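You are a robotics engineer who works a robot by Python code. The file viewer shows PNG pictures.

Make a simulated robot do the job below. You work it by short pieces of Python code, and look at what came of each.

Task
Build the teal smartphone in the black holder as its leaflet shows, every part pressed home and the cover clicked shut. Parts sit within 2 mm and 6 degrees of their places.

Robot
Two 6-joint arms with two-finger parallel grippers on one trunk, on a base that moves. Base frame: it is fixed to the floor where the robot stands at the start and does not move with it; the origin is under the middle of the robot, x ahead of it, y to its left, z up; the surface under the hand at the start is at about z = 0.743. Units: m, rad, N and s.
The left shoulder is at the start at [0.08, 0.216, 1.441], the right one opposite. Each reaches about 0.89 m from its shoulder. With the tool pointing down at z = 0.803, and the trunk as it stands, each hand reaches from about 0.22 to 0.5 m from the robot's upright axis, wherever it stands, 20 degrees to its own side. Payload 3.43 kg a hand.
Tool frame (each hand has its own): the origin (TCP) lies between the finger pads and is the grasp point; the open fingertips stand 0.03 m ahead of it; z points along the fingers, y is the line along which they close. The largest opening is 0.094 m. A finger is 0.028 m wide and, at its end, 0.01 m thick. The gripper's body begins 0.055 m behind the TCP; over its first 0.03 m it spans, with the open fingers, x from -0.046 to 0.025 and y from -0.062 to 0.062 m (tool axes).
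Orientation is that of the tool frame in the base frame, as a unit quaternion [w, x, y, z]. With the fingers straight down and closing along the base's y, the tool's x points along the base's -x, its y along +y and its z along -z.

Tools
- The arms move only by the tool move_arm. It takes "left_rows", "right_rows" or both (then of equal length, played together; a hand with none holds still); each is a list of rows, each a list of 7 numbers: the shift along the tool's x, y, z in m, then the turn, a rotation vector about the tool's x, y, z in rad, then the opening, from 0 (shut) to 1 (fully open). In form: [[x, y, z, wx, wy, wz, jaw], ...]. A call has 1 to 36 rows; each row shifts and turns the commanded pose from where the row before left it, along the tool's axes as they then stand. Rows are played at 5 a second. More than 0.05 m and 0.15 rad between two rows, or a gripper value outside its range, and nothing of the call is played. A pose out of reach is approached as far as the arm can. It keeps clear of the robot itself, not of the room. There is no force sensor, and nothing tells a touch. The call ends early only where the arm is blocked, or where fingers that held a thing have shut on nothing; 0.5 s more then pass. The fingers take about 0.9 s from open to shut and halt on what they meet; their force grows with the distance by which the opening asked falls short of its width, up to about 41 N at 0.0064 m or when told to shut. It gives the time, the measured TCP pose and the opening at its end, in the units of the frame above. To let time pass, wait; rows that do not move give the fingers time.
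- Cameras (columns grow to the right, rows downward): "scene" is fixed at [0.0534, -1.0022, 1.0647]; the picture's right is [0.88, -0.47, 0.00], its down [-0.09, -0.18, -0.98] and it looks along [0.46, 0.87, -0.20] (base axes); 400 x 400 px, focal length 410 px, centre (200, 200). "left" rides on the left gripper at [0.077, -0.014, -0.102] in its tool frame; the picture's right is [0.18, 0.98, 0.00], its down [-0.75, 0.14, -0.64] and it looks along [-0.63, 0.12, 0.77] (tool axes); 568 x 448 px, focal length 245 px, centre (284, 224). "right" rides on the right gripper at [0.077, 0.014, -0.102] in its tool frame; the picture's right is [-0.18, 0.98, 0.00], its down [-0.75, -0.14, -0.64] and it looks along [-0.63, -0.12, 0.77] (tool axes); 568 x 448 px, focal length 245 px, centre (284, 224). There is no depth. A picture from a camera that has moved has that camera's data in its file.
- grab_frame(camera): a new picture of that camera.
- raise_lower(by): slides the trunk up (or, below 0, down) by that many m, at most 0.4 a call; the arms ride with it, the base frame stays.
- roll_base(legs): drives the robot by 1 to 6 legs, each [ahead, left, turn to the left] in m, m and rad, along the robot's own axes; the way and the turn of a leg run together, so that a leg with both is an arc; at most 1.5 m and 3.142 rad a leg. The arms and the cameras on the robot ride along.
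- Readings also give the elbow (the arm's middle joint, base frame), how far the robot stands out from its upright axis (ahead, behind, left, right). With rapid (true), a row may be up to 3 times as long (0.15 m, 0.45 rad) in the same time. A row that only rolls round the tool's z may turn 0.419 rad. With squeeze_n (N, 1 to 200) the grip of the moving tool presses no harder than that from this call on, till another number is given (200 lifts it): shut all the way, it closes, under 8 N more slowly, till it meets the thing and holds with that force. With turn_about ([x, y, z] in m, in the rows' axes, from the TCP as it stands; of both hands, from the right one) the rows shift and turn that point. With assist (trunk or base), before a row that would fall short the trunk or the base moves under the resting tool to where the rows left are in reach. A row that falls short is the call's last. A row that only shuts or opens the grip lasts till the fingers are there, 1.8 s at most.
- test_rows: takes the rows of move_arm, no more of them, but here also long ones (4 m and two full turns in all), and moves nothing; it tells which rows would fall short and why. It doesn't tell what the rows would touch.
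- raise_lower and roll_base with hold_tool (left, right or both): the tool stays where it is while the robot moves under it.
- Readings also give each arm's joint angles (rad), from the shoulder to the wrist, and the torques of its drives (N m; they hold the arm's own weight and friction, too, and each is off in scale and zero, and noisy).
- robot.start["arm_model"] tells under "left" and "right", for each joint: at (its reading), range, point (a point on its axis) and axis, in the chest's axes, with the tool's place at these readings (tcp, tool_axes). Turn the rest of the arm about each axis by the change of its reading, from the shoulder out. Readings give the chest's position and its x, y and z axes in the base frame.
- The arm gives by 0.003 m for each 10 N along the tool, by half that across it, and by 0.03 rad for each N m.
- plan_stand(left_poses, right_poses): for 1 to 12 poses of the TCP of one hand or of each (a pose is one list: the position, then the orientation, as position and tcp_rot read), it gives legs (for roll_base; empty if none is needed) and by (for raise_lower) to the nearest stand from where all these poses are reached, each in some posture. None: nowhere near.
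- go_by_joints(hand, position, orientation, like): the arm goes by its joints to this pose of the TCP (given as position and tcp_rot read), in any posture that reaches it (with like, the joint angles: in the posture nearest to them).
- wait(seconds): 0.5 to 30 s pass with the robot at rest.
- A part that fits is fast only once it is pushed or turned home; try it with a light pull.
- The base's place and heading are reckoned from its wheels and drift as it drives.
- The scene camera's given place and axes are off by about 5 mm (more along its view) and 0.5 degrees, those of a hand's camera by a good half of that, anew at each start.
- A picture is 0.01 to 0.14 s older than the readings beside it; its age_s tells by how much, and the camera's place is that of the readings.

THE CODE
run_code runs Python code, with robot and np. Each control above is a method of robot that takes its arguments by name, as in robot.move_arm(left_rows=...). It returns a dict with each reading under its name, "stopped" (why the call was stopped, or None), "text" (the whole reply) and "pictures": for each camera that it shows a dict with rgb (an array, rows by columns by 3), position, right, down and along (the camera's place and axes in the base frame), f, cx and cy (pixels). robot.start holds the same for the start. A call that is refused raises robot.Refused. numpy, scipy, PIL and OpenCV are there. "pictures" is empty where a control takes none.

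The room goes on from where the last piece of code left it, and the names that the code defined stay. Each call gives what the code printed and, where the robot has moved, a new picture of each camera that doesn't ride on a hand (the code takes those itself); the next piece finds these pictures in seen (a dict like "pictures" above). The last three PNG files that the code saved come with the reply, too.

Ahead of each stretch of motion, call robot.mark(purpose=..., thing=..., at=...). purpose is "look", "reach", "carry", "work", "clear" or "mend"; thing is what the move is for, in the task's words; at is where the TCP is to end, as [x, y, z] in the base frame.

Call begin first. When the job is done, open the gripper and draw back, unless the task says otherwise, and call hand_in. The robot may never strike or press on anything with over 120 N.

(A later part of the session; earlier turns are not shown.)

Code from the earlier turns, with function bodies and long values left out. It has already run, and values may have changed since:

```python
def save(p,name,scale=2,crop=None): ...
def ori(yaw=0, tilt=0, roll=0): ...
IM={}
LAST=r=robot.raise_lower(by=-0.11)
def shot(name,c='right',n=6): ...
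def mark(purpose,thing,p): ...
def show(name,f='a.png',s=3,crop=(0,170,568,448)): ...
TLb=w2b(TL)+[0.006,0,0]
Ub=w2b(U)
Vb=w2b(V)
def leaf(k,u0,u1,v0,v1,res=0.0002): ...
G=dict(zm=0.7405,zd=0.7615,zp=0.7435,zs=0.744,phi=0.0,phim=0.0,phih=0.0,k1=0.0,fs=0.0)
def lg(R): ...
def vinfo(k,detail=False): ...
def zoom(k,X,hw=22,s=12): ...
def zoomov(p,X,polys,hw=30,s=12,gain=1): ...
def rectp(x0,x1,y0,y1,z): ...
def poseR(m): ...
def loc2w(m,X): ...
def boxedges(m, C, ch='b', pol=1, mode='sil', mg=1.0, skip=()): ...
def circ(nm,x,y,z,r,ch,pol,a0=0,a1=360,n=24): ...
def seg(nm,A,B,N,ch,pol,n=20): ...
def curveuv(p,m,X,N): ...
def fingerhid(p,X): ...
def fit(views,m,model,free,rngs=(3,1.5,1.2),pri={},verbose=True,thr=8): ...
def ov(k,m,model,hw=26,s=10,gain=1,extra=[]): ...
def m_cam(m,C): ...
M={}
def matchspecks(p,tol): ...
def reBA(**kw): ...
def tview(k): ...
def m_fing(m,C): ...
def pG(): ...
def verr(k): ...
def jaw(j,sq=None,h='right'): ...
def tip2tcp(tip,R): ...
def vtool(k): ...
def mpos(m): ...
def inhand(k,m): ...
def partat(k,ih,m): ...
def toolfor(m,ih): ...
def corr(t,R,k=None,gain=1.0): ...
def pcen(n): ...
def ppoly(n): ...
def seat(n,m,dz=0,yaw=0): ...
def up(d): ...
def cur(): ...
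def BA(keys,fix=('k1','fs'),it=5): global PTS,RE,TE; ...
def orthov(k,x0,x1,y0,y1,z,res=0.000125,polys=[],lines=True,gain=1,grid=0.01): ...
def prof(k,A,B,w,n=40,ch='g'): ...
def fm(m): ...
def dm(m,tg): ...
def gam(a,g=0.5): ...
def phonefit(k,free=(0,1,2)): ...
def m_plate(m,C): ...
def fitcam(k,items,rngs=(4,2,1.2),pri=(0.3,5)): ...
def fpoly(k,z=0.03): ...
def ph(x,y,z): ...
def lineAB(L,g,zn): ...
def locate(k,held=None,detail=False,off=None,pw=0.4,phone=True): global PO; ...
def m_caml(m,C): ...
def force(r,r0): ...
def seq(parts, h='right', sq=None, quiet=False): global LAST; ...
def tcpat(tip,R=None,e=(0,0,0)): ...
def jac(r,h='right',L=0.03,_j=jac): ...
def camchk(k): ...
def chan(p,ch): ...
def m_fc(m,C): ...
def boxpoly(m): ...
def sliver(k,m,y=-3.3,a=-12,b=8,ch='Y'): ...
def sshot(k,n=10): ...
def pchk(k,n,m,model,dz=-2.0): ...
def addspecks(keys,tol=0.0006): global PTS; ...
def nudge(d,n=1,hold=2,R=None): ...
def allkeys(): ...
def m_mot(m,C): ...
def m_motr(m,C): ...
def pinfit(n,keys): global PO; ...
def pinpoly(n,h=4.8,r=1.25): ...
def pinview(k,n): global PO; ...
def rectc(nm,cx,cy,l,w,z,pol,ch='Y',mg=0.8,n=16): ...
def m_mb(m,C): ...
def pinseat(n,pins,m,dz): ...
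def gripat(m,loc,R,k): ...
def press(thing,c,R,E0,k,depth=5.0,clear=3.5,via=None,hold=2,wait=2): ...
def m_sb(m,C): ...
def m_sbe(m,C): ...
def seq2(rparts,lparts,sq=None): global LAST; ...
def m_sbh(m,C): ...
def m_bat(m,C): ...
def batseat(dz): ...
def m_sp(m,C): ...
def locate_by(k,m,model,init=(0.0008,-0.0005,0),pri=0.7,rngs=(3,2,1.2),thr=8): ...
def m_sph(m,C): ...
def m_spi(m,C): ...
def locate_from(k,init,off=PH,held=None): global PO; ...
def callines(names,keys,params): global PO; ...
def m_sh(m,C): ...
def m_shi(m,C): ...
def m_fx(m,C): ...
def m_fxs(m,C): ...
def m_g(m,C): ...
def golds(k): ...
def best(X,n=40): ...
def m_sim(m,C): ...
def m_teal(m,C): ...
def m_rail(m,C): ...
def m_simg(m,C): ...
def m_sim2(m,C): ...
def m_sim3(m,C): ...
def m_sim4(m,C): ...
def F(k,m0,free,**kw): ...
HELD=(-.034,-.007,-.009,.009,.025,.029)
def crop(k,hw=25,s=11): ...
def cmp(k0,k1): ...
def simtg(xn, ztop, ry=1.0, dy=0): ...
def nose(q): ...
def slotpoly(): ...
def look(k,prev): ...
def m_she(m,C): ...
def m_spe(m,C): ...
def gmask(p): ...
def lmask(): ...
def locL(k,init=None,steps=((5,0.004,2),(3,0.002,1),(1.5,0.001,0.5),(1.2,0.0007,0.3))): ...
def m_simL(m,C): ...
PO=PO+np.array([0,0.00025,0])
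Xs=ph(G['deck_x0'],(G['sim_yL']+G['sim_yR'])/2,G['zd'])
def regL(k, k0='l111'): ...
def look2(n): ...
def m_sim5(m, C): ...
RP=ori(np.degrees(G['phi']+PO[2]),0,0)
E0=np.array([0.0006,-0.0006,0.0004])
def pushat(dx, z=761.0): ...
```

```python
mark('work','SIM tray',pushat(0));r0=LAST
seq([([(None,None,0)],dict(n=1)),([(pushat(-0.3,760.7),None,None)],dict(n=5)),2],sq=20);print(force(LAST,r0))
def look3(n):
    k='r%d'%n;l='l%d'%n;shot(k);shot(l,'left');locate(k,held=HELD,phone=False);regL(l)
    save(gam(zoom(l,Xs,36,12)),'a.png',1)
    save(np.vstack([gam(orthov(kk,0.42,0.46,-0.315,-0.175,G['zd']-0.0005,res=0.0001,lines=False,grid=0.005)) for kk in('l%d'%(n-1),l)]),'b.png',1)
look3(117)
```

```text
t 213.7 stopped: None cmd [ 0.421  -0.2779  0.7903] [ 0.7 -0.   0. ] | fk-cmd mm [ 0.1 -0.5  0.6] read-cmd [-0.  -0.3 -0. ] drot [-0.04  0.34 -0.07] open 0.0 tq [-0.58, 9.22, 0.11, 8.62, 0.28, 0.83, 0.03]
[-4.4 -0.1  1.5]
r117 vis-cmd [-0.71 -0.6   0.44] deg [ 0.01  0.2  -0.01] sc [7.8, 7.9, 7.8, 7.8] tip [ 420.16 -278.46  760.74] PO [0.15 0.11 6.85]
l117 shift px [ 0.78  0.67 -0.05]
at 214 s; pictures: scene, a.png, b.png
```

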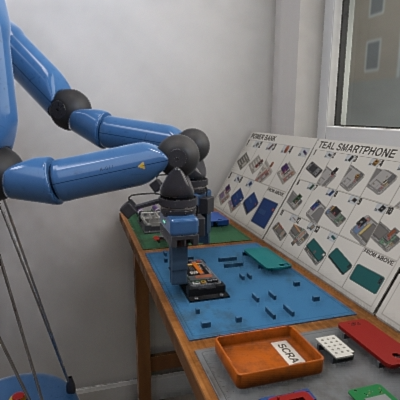

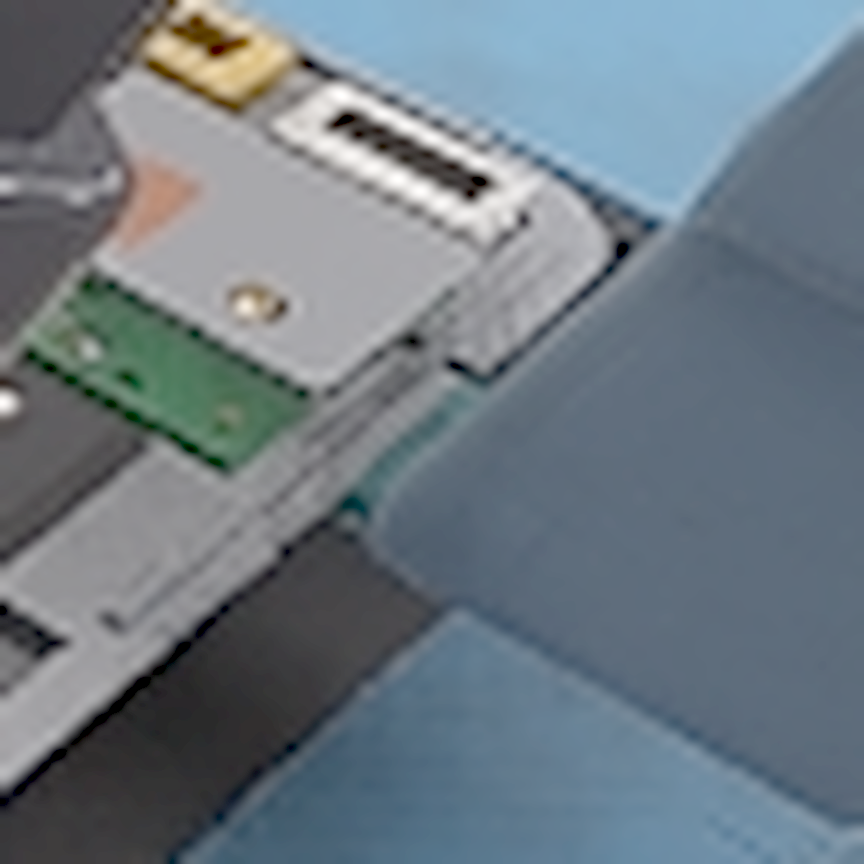

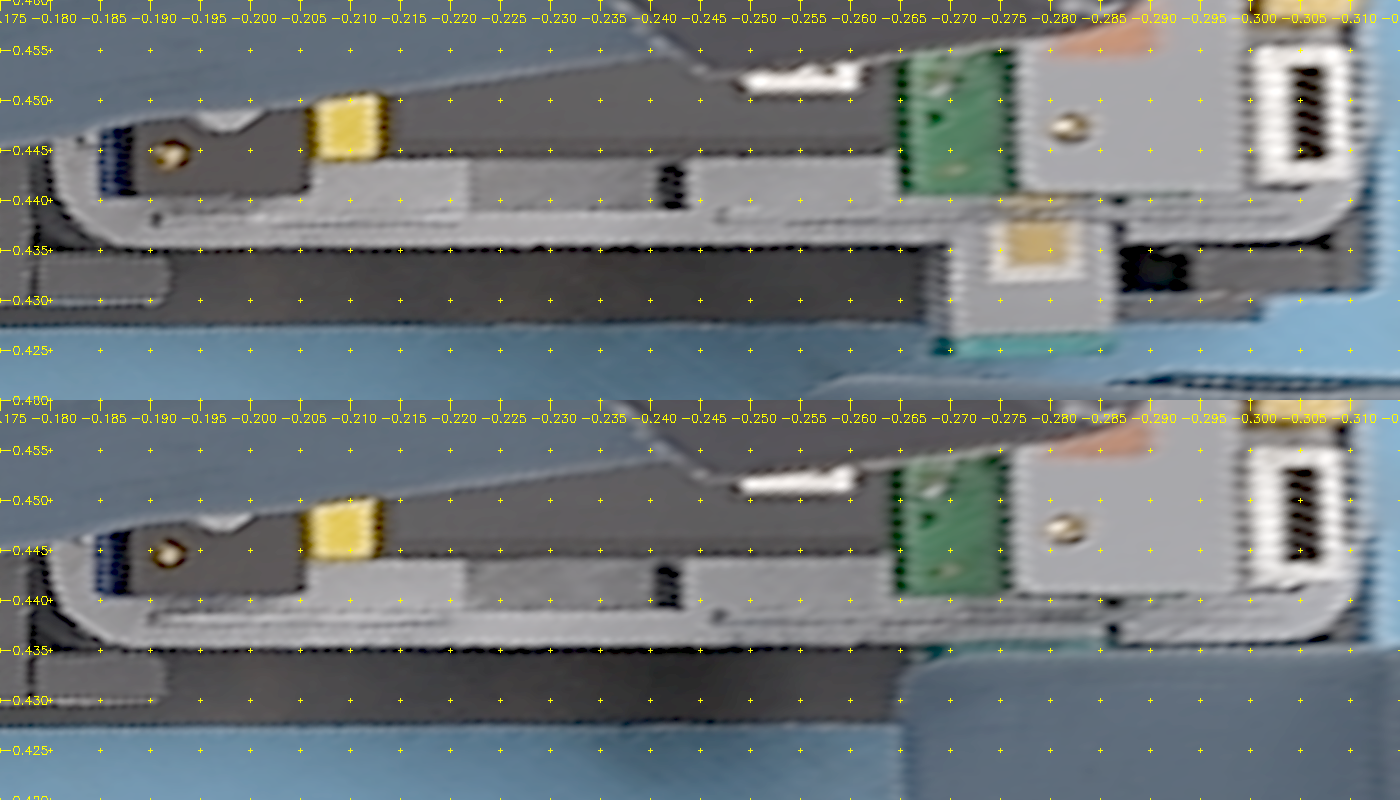

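```python
nudge([3.5,0.05,0],n=2,hold=2);print(force(LAST,r0));look3(118)
```

```text
t 214.6 stopped: None cmd [ 0.4245 -0.2778  0.7903] [ 0.7 -0.   0. ] | fk-cmd mm [-3.1 -0.9 -0.3] read-cmd [-3.  -0.5 -0.1] drot [ 0.14  0.82 -0.07] open 0.0 tq [-0.62, 13.51, 0.18, 10.19, 0.67, 2.85, 0.0]
[-13.    0.7   2.5]
r118 vis-cmd [-3.83 -0.83  0.16] deg [0.11 0.48 0.01] sc [5.5, 8.3, 5.3, 8.2, 8.2] tip [ 420.39 -278.6   760.46] PO [0.15 0.11 6.85]
l118 shift px [ 1.63  0.3  -0.05]
at 215 s; pictures: scene, a.png, b.png
```

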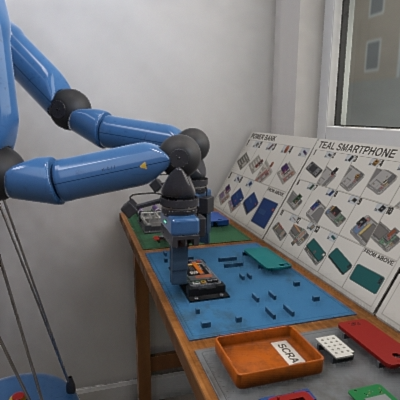

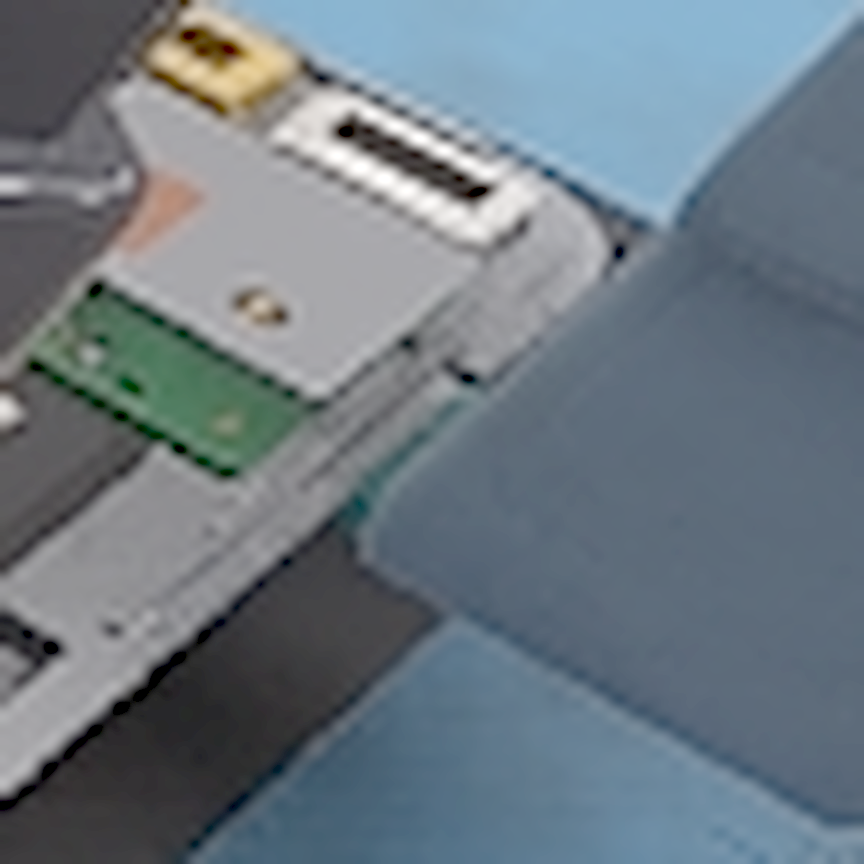

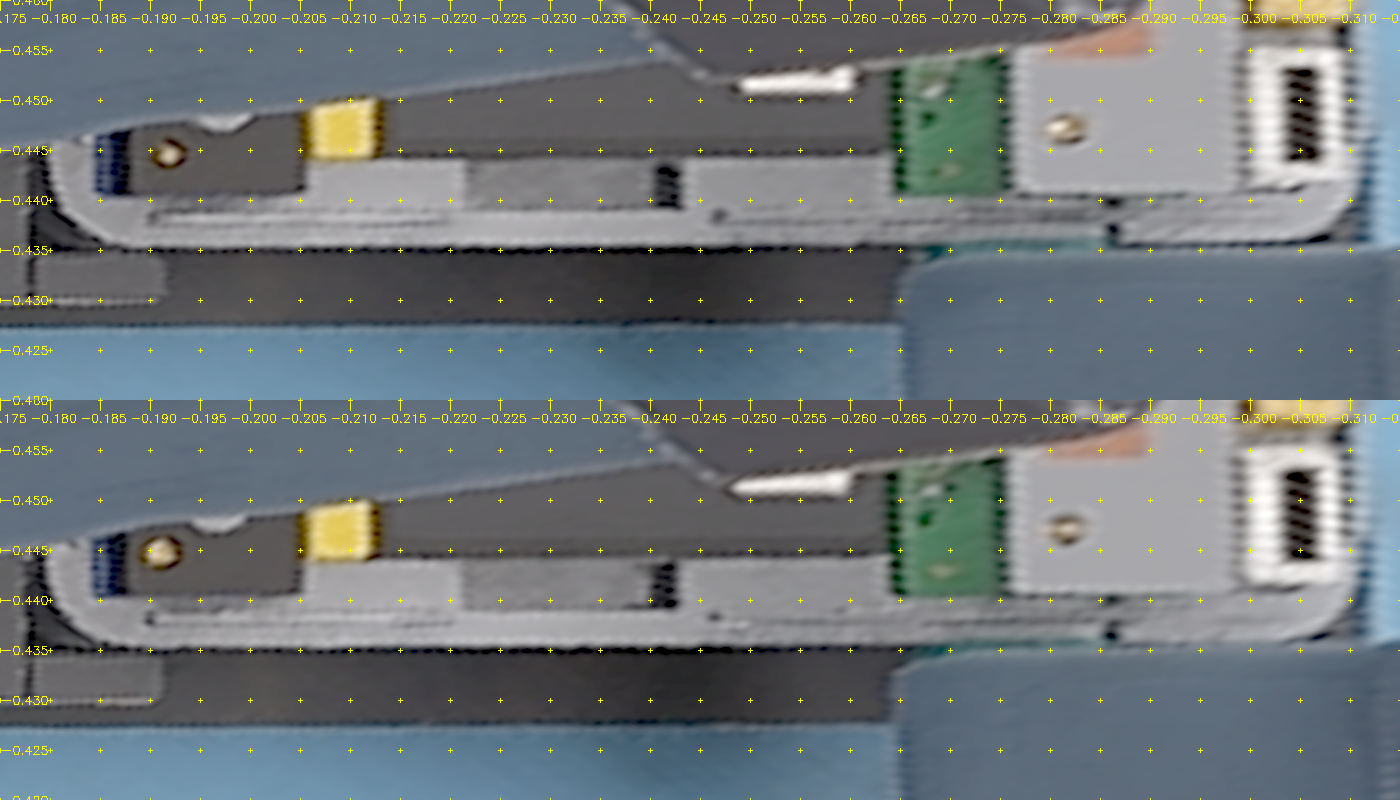

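```python
def lp(u,v): return TLb+Ub*u+Vb*v
for nm,(u,v) in dict(s13=(0.235,0.278),fin=(0.315,0.266),top=(0.415,0.272)).items(): print(nm,best(lp(u,v),6))
save(gam(leaf('r88',0.262,0.348,0.225,0.28,0.00006)),'a.png',1)
k=best(lp(0.235,0.278),1)[0][1];save(gam(leaf(k,0.18,0.268,0.23,0.292,0.00006)),'b.png',1)
save(gam(leaf('r88',0.345,0.44,0.23,0.285,0.00006)),'c.png',1)
```

```text
s13 [(0.267, 'r4', [-0.17, 0.11, 0.17]), (0.383, 'r76', [-0.25, 0.29, 0.04]), (0.388, 'r75', [-0.25, 0.29, 0.05])]
fin [(0.147, 'r89', [-0.07, 0.07, 0.11]), (0.15, 'r88', [-0.07, 0.07, 0.12]), (0.241, 'r8', [-0.16, -0.03, 0.18]), (0.306, 'r4', [-0.18, 0.19, 0.16])]
top []
at 215 s; pictures: a.png, b.png, c.png
```

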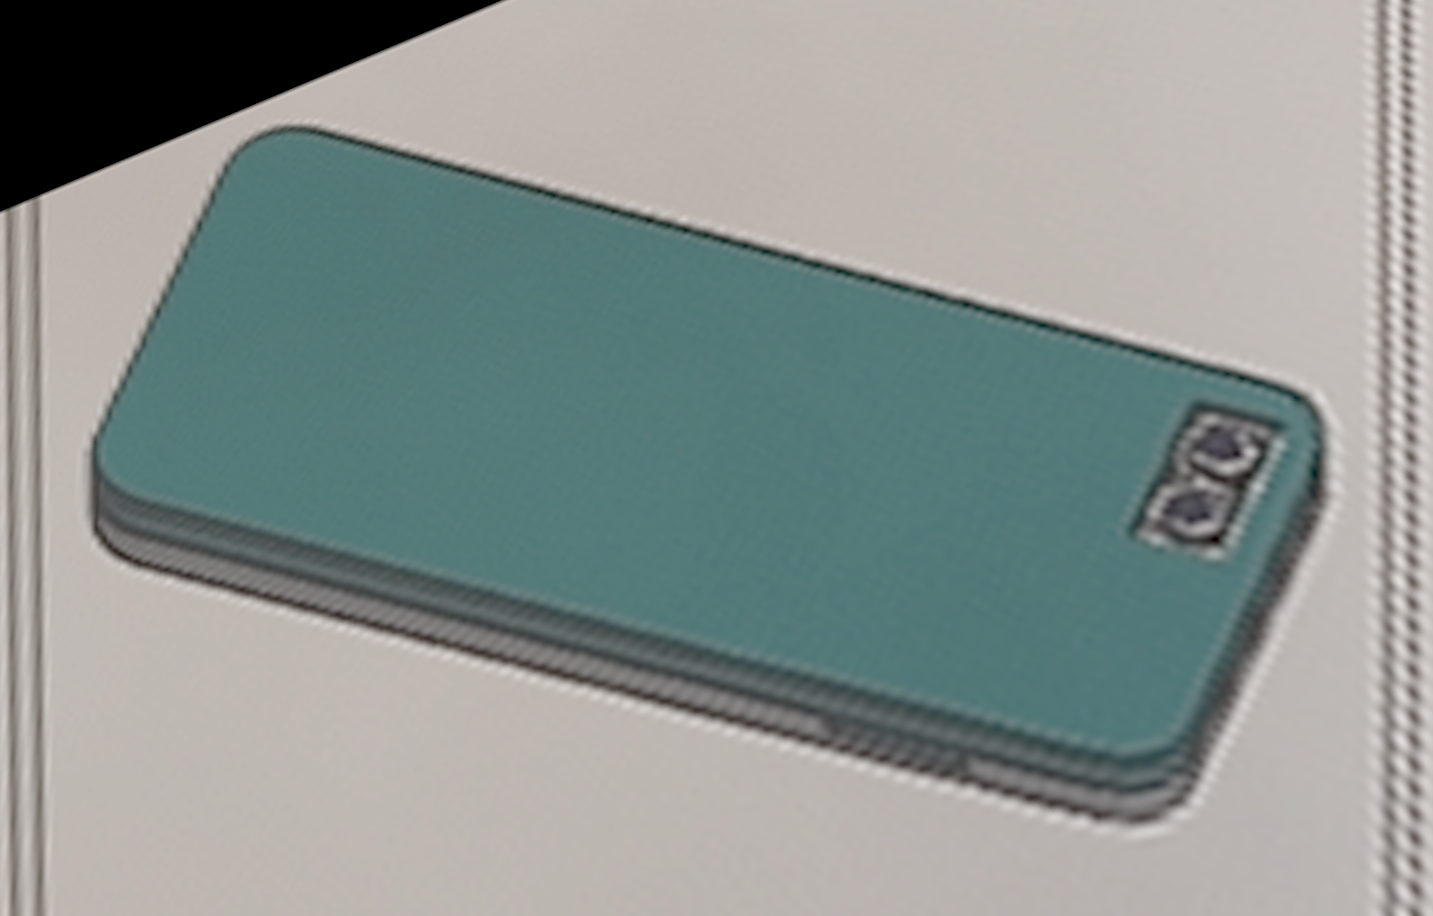

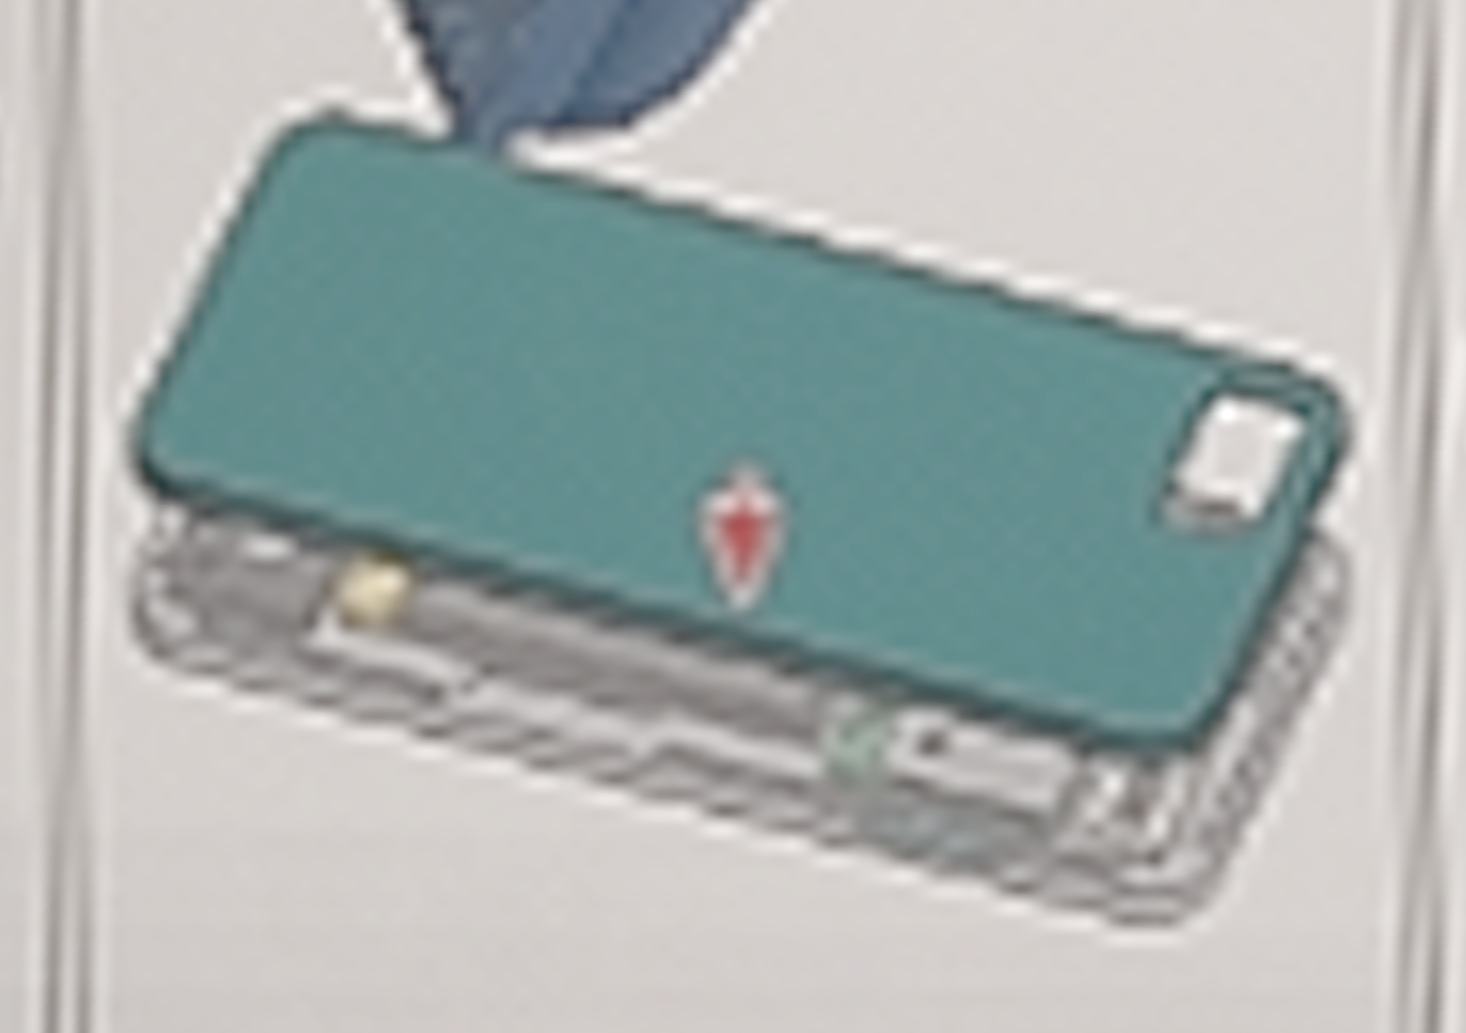

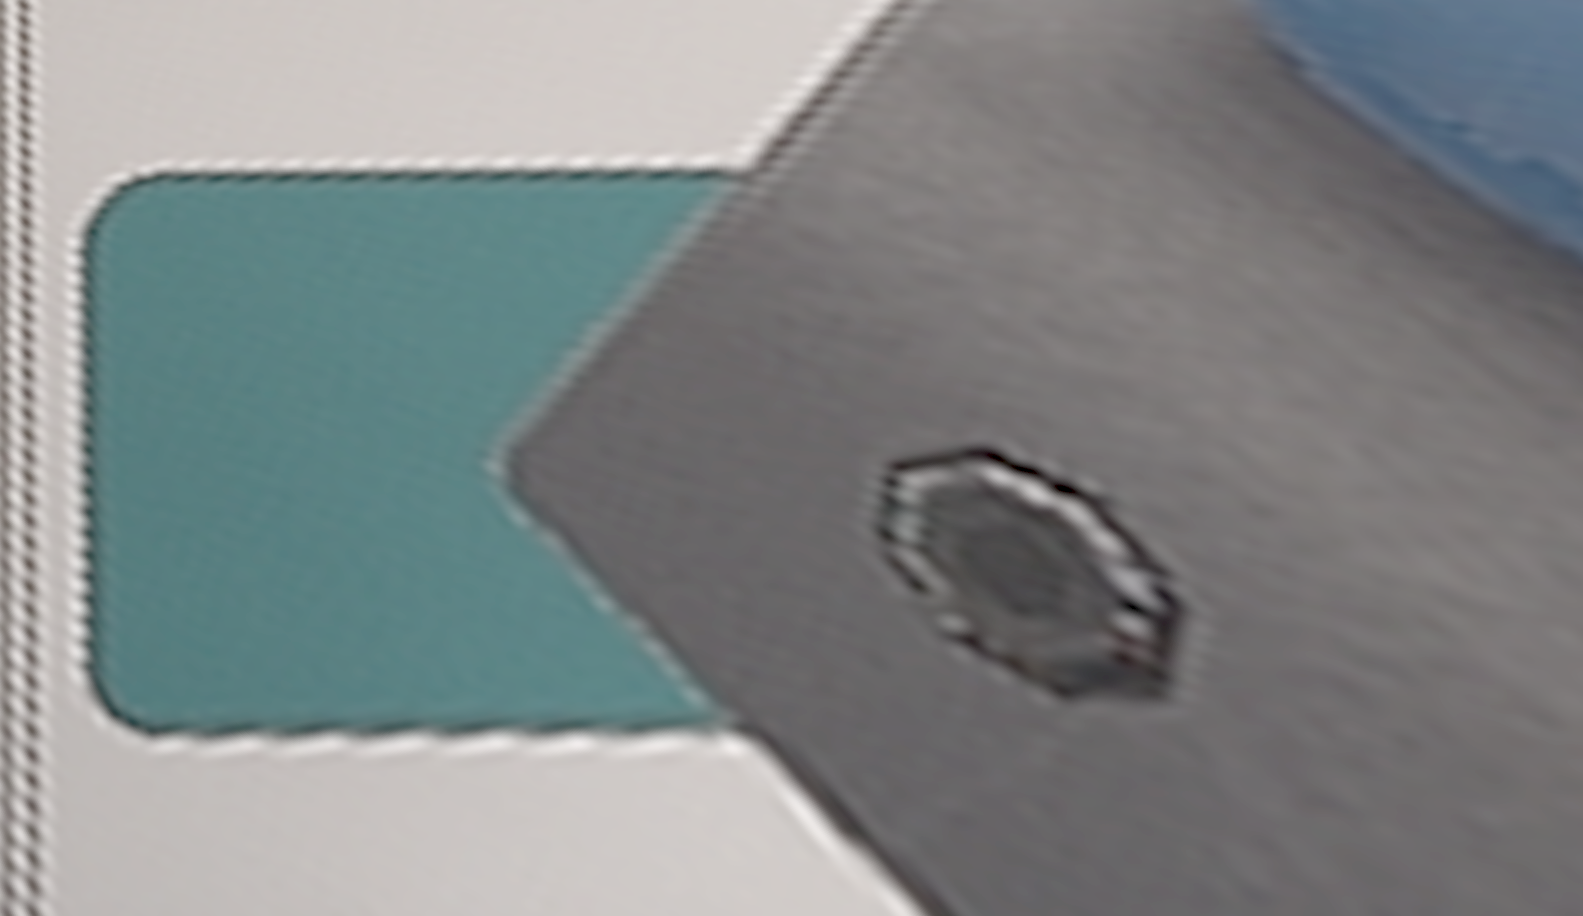

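```python
nudge([2.8,0.05,0.2],n=2,hold=2);print(force(LAST,r0));LASTERR=np.array([-0.0055,-0.0008,0]);look3(119)
```

```text
t 215.5 stopped: None cmd [ 0.4273 -0.2778  0.7905] [ 0.7 -0.   0. ] | fk-cmd mm [-3.3 -0.8  0.1] read-cmd [-3.1  0.3  0.9] drot [ 0.01  0.92 -0.07] open 0.0 tq [-0.88, 14.04, 0.08, 10.31, 0.92, 3.15, 0.01]
[-14.5   0.    2.9]
r119 vis-cmd [-4.71 -0.69  0.3 ] deg [ 0.02  0.34 -0.05] sc [6.0, 8.0, 8.1, 8.1, 6.4] tip [ 422.38 -278.45  760.8 ] PO [0.15 0.11 6.85]
l119 shift px [ 0.68  1.42 -0.06]
at 216 s; pictures: scene, a.png, b.png
```

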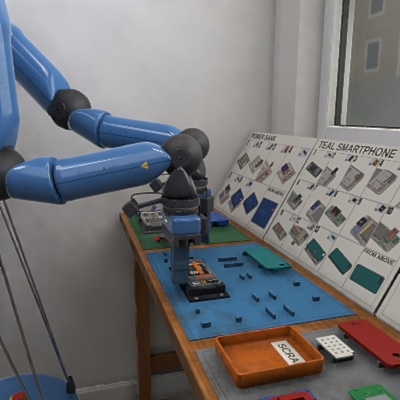

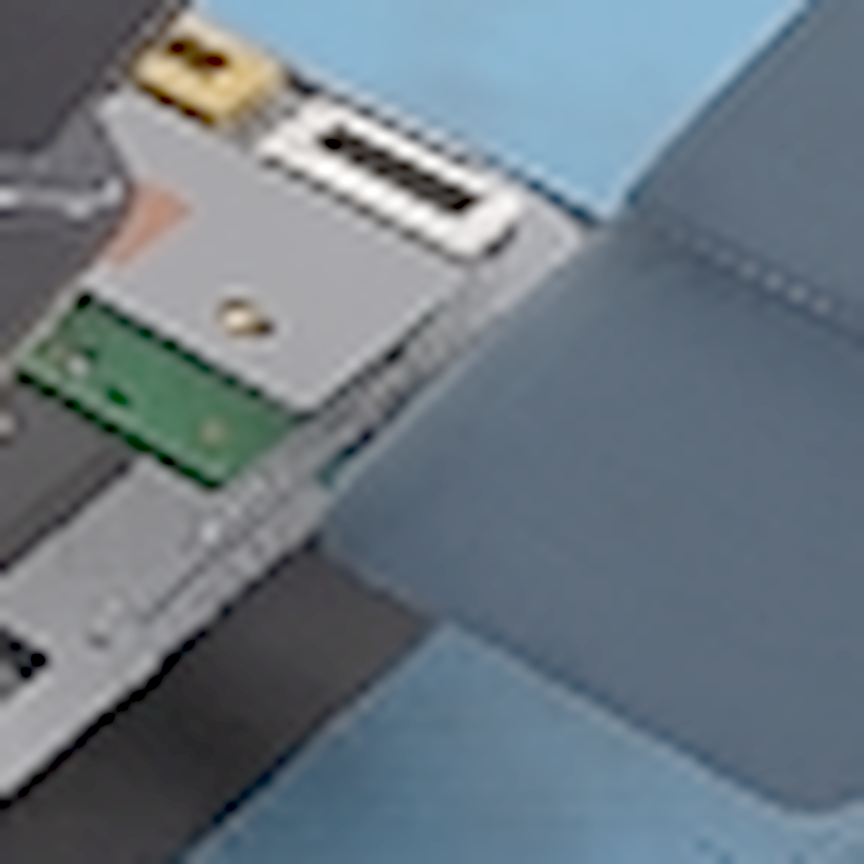

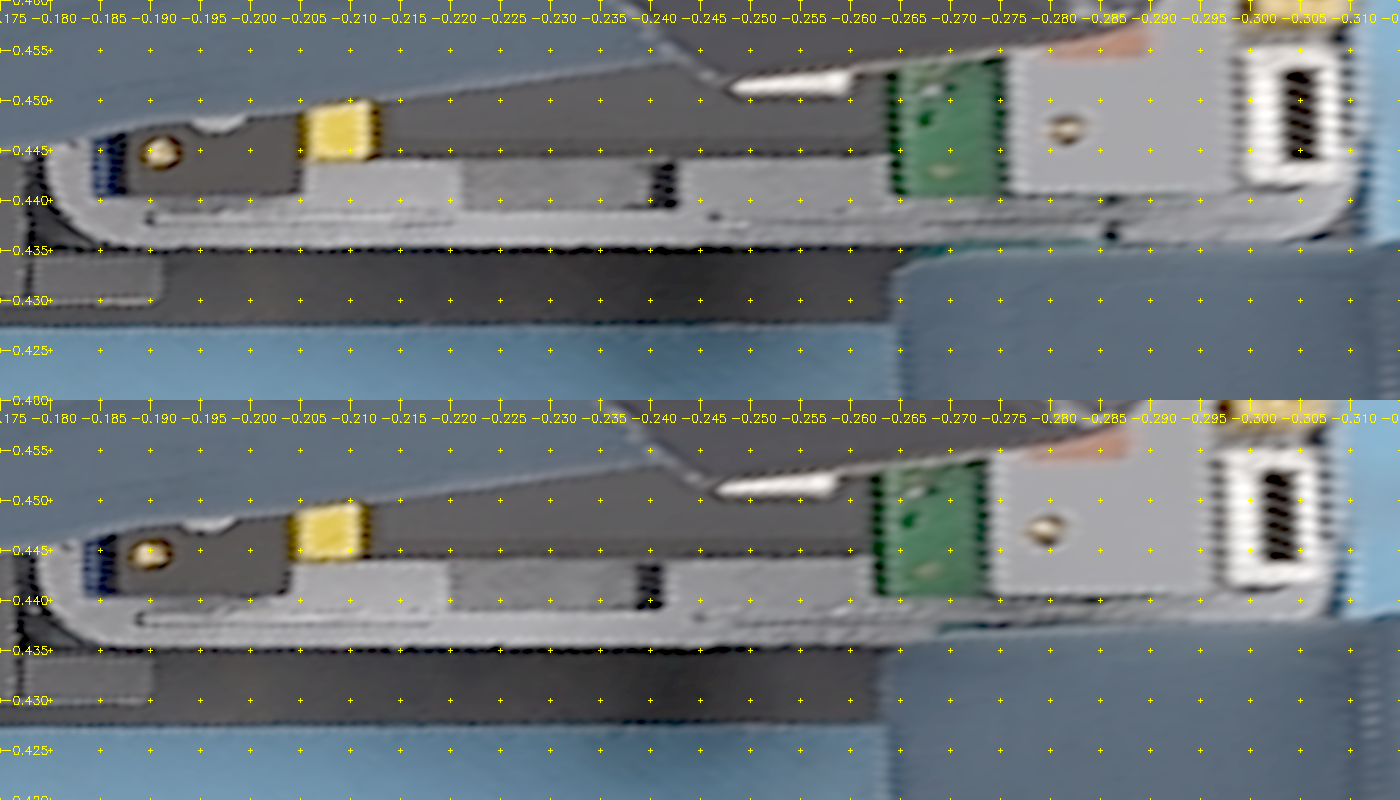

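```python
c0=cur();mark('clear','SIM tray',c0+[-0.010,0,0.018])
seq([([(c0+[-0.010,0,0],None,None)],dict(n=2)),([(c0+[-0.010,0,0.018],None,0.04)],dict(n=2))],sq=20);LASTERR=E0.copy();HELD=None
shot('r120');shot('l120','left');IM['r120']['held']=None;locate('r120',detail=True);regL('l120')
save(gam(zoom('l120',Xs,36,12)),'a.png',1)
save(np.vstack([gam(orthov(kk,0.42,0.46,-0.315,-0.175,G['zd']-0.0005,res=0.0001,lines=False,grid=0.005)) for kk in('l120','r120')]),'b.png',1);show('r120','c.png')
for k,v in M.items(): print(k,{a:round(float(b),2) for a,b in v.items() if a in('x','y','z','yaw','L','W','H','r','rx','ry')})
```

```text
t 216.7 stopped: None cmd [ 0.4173 -0.2778  0.8085] [ 0.7 -0.   0. ] | fk-cmd mm [ 0.5 -0.9  1.2] read-cmd [ 0.6 -0.6 -0.2] drot [-0.14  0.22  0.17] open 0.0402 tq [0.31, 6.41, 0.17, 8.6, -0.01, -0.14, -0.03]
r120 vis-cmd [ 0.64 -0.69  0.58] deg [-0.1   0.15  0.02] sc [11.0, 11.0, 11.0, 11.0, 11.0] tip [ 417.83 -278.52  779.08] PO [0.15 0.1  6.62]
    deck_yL:46:-0.00 pl_x0:69:0.10 pl_yL:81:-0.00 mat_x0:86:-0.10 mat_yR:29:0.00 mat_yL:14:-0.00 specks:3:0.16
l120 shift px [-0.42 -0.44 -0.05]
cam {'x': 610.04, 'y': -364.94, 'z': 741.27, 'yaw': 77.04, 'L': 20.42, 'W': 11.45, 'H': 5.87, 'r': 3.17}
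fc {'x': 430.84, 'y': -369.78, 'z': 752.21, 'yaw': -0.16, 'L': 8.84, 'W': 8.53, 'H': 5.2}
ear {'x': 469.71, 'y': -362.73, 'z': 743.6, 'yaw': 5.02, 'L': 13.2, 'W': 8.68, 'H': 4.73}
mot {'x': 429.14, 'y': -120.93, 'z': 752.2, 'yaw': 0.0, 'H': 4.3, 'r': 5.56, 'L': 10.4, 'W': 10.4}
mb {'x': 560.7, 'y': -408.9, 'z': 752.2, 'yaw': 0.33, 'L': 51.0, 'W': 28.5, 'H': 1.2}
mb_placed {'x': 464.89, 'y': -277.24, 'z': 764.43, 'yaw': 0.95, 'L': 51.0, 'W': 28.5, 'H': 1.2, 'rx': 0.0, 'ry': 0.0}
sb {'x': 460.31, 'y': -73.63, 'z': 752.15, 'yaw': 5.98, 'L': 35.6, 'W': 17.8, 'H': 1.2, 'ry': 0.0, 'rx': 0.0}
sb_placed {'x': 456.87, 'y': -193.66, 'z': 764.43, 'yaw': 0.4, 'L': 35.6, 'W': 17.8, 'H': 1.2, 'ry': 0.0, 'rx': 0.0}
bat {'x': 529.69, 'y': -87.42, 'z': 743.6, 'yaw': 10.41, 'L': 41.36, 'W': 50.57, 'H': 4.2}
bat_placed {'x': 464.95, 'y': -235.45, 'z': 762.43, 'yaw': 0.59, 'L': 41.36, 'W': 50.57, 'H': 4.2, 'rx': 0.0, 'ry': 0.0}
sp {'x': 476.58, 'y': -110.24, 'z': 748.82, 'yaw': 8.3, 'rx': -39.21, 'ry': 0.2, 'L': 22.7, 'W': 16.66, 'H': 2.65}
sp_placed {'x': 451.05, 'y': -194.16, 'z': 765.63, 'yaw': 0.39, 'rx': 0.0, 'ry': 0.0, 'L': 22.7, 'W': 16.66, 'H': 2.65}
sh {'x': 582.27, 'y': -309.12, 'z': 743.6, 'yaw': 15.18, 'L': 50.02, 'W': 21.63, 'H': 1.18, 'rx': 0.0, 'ry': 0.0}
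sh_placed {'x': 465.31, 'y': -280.94, 'z': 767.01, 'yaw': 0.63, 'L': 50.02, 'W': 21.63, 'H': 1.18, 'rx': -0.42, 'ry': -0.21}
fx {'x': 645.09, 'y': -348.93, 'z': 752.15, 'yaw': 0.29, 'L': 8.25, 'W': 72.0, 'H': 2.77, 'rx': 0.0, 'ry': 0.0}
fx_placed {'x': 469.53, 'y': -232.83, 'z': 765.61, 'yaw': 0.06, 'L': 8.25, 'W': 72.0, 'H': 2.77, 'rx': 0.11, 'ry': 0.07}
sim {'x': 564.86, 'y': -254.71, 'z': 752.15, 'yaw': 0.39, 'L': 24.04, 'W': 15.48, 'H': 1.97, 'rx': 0.0, 'ry': 0.0}
at 217 s; pictures: scene, a.png, b.png, c.png
```

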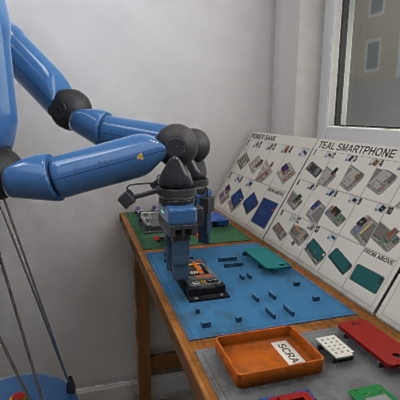

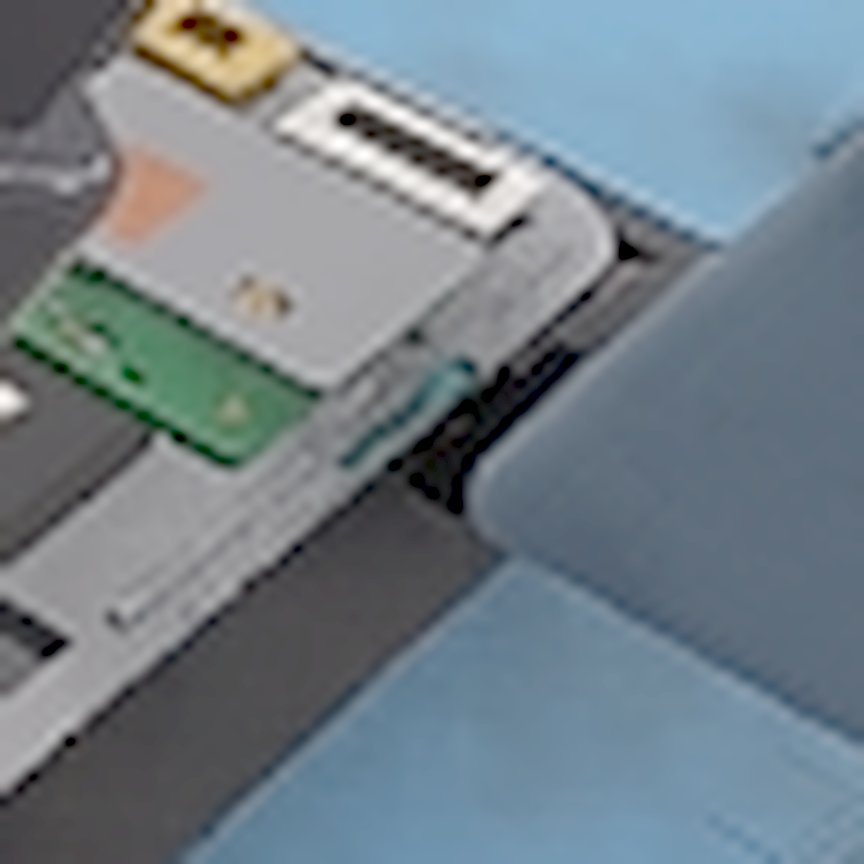

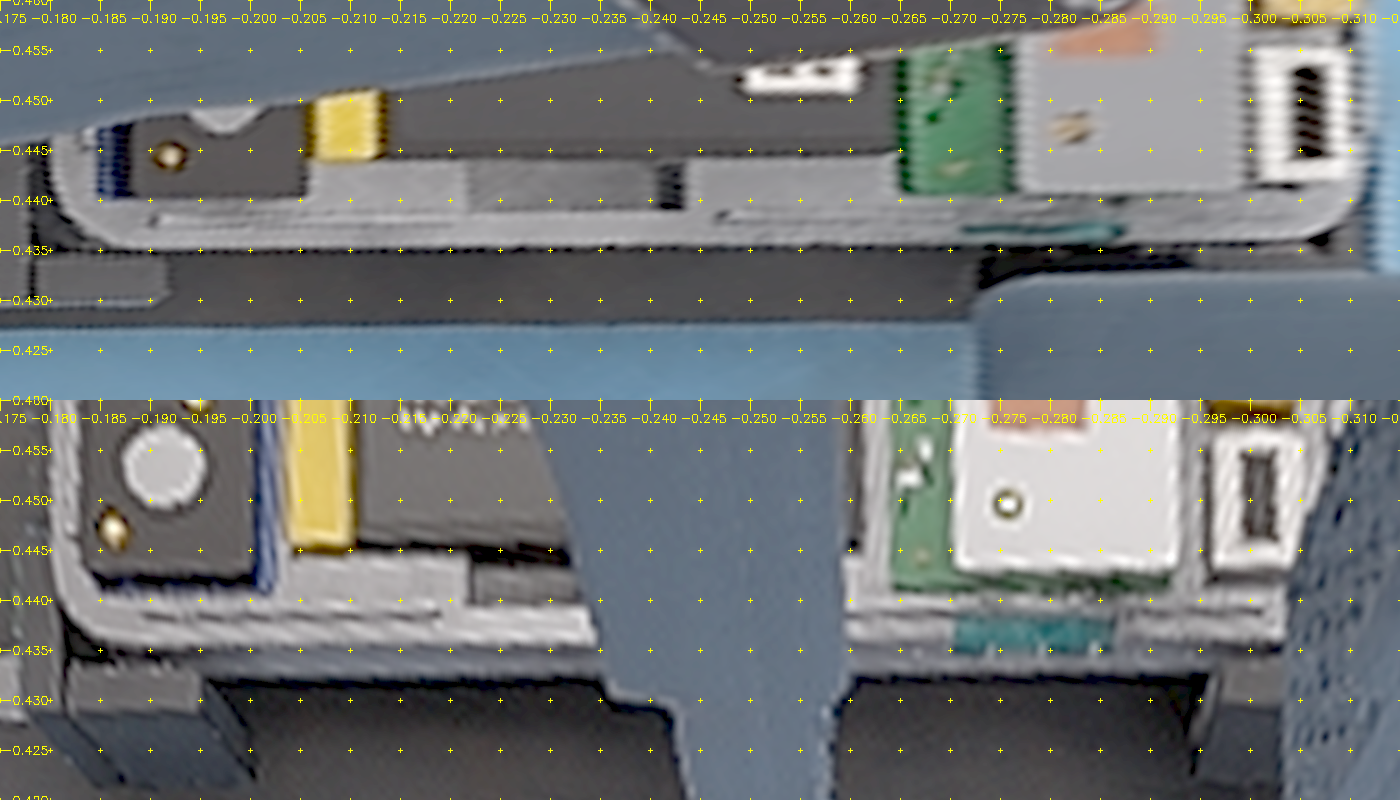

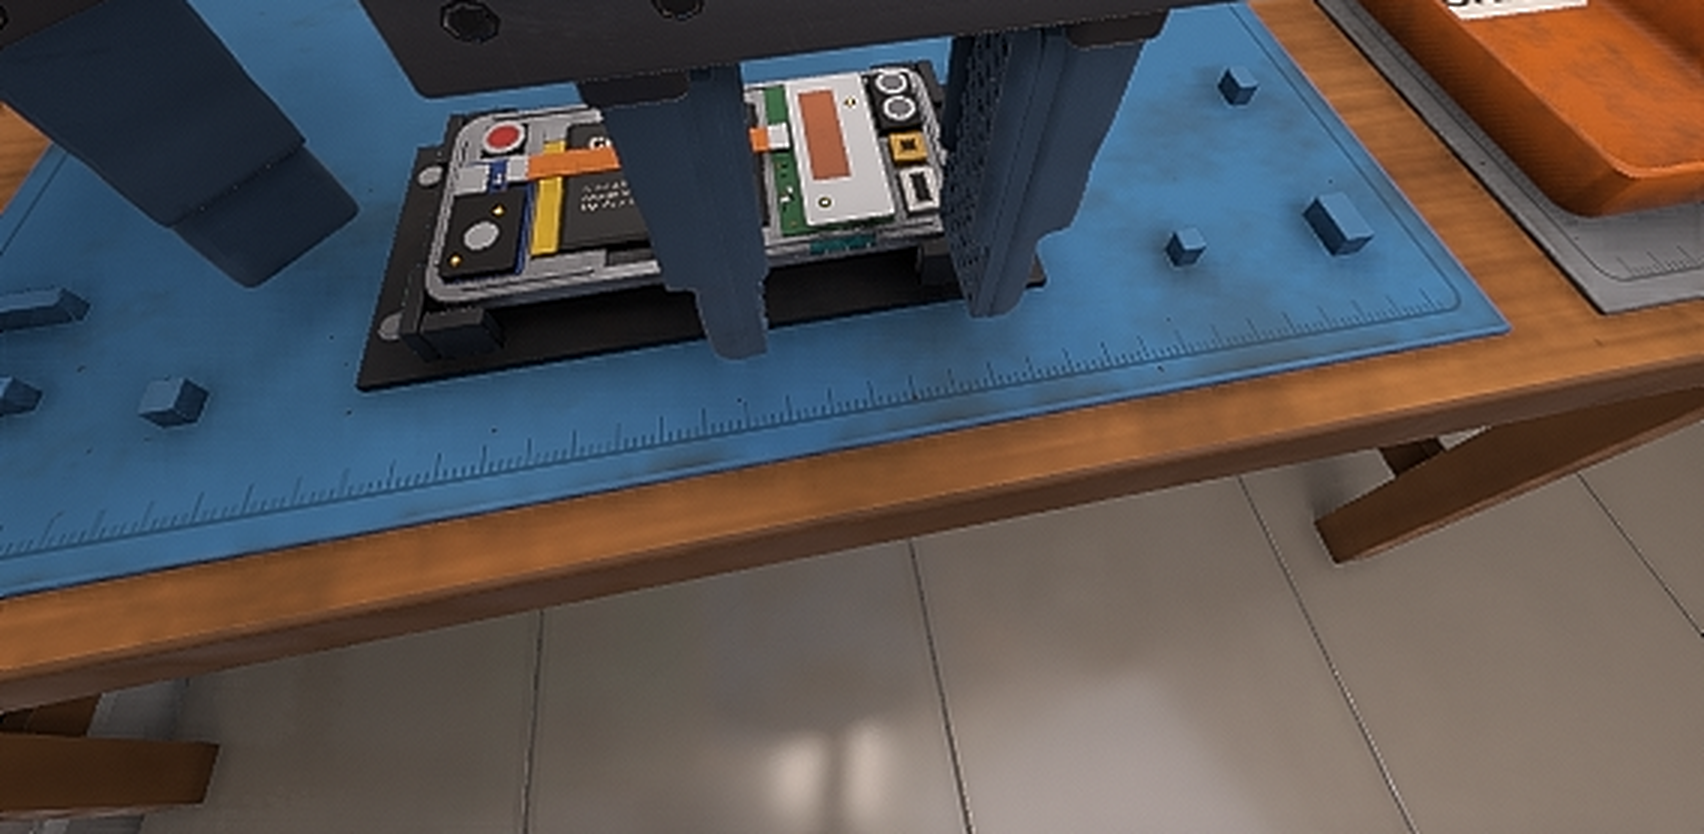

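```python
print(M['mot']);print(M['cam']);print(M['fc'])
q=fit(['r92','r94','r95','r96'],dict(x=483.5,y=-193.4,z=766.9,yaw=0,r=3.7),lambda m,C:circ('r',0,0,0,m['r'],'gr',1),['x','y','z','r'],rngs=(3,1.5,1.2))
q=fit(['r92','r94','r109','r107'],dict(x=449.5,y=-194.2,z=768.4,yaw=0,r=3.7),lambda m,C:circ('r',0,0,0,m['r'],'Y',-1),['x','y','z','r'],rngs=(3,1.5,1.2))
save(np.vstack([orthov(k,0.43,0.50,-0.315,-0.175,0.7675,res=0.0001,lines=False) for k in('r120','r95')]),'a.png',1)
ks=['r4','r3','r81','r79','r75','r68']
save(np.vstack([np.hstack([orthov(k,0.60,0.69,-0.27,-0.11,0.758,res=0.0002,lines=False) for k in ks[i:i+2]]) for i in(0,2,4)]),'b.png',1)
for nm,X_ in dict(nr=[0.618,-0.248,0.758],nl=[0.618,-0.128,0.758],fr=[0.672,-0.248,0.758],fl=[0.672,-0.128,0.758]).items(): print(nm,[(a,b) for a,b,c in best(np.array(X_),30)])
```

```text
{'x': 429.1390161768604, 'y': -120.93014389464399, 'z': 752.2, 'yaw': 0, 'H': 4.3, 'ri': 4.069057935289204, 'r': 5.564931277703403, 'L': 10.4, 'W': 10.4}
{'x': 610.0373561033858, 'y': -364.9410655919688, 'z': np.float64(741.2710008673782), 'yaw': 77.03797329145073, 'L': 20.418912941897403, 'W': 11.450192458125528, 'H': 5.866120052708027, 'd': 4.979096323256857, 'hl': 7.766793545000481, 'r': 3.1709127270798425}
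{'x': 430.83808344566506, 'y': -369.78, 'z': 752.2082061910212, 'yaw': -0.1645469977819092, 'L': 8.84342520907275, 'W': 8.526934416913216, 'H': 5.2, 'li': 3.800207592902066, 'hi': 5.839702510834441}
{'x': 483.01, 'y': -193.59, 'z': 766.53, 'yaw': 0.0, 'r': 4.12}
    r:24:-0.01
    r:24:-0.05
    r:24:0.00
    r:24:0.02
{'x': 450.25, 'y': -192.64, 'z': 772.19, 'yaw': 0.0, 'r': 3.63}
    r:24:0.01
    r:24:0.01
    
    
nr [(0.129, 'r82'), (0.134, 'r81'), (0.168, 'r10'), (0.177, 'r9'), (0.217, 'r87'), (0.218, 'r91'), (0.218, 'r92'), (0.218, 'r93'), (0.22, 'r73'), (0.22, 'r90'), (0.221, 'r72'), (0.221, 'r74'), (0.222, 'r70'), (0.222, 'r71'), (0.225, 'r94'), (0.23, 'r8'), (0.245, 'r79'), (0.246, 'r78'), (0.247, 'r77'), (0.248, 'r80'), (0.32, 'r76'), (0.326, 'r75')]
nl [(0.222, 'r76'), (0.228, 'r75')]
fr [(0.155, 'r82'), (0.159, 'r81'), (0.199, 'r10'), (0.207, 'r9'), (0.239, 'r4'), (0.348, 'r76'), (0.353, 'r75')]
fl [(0.218, 'r4'), (0.266, 'r75'), (0.322, 'r8')]
at 217 s; pictures: a.png, b.png
```

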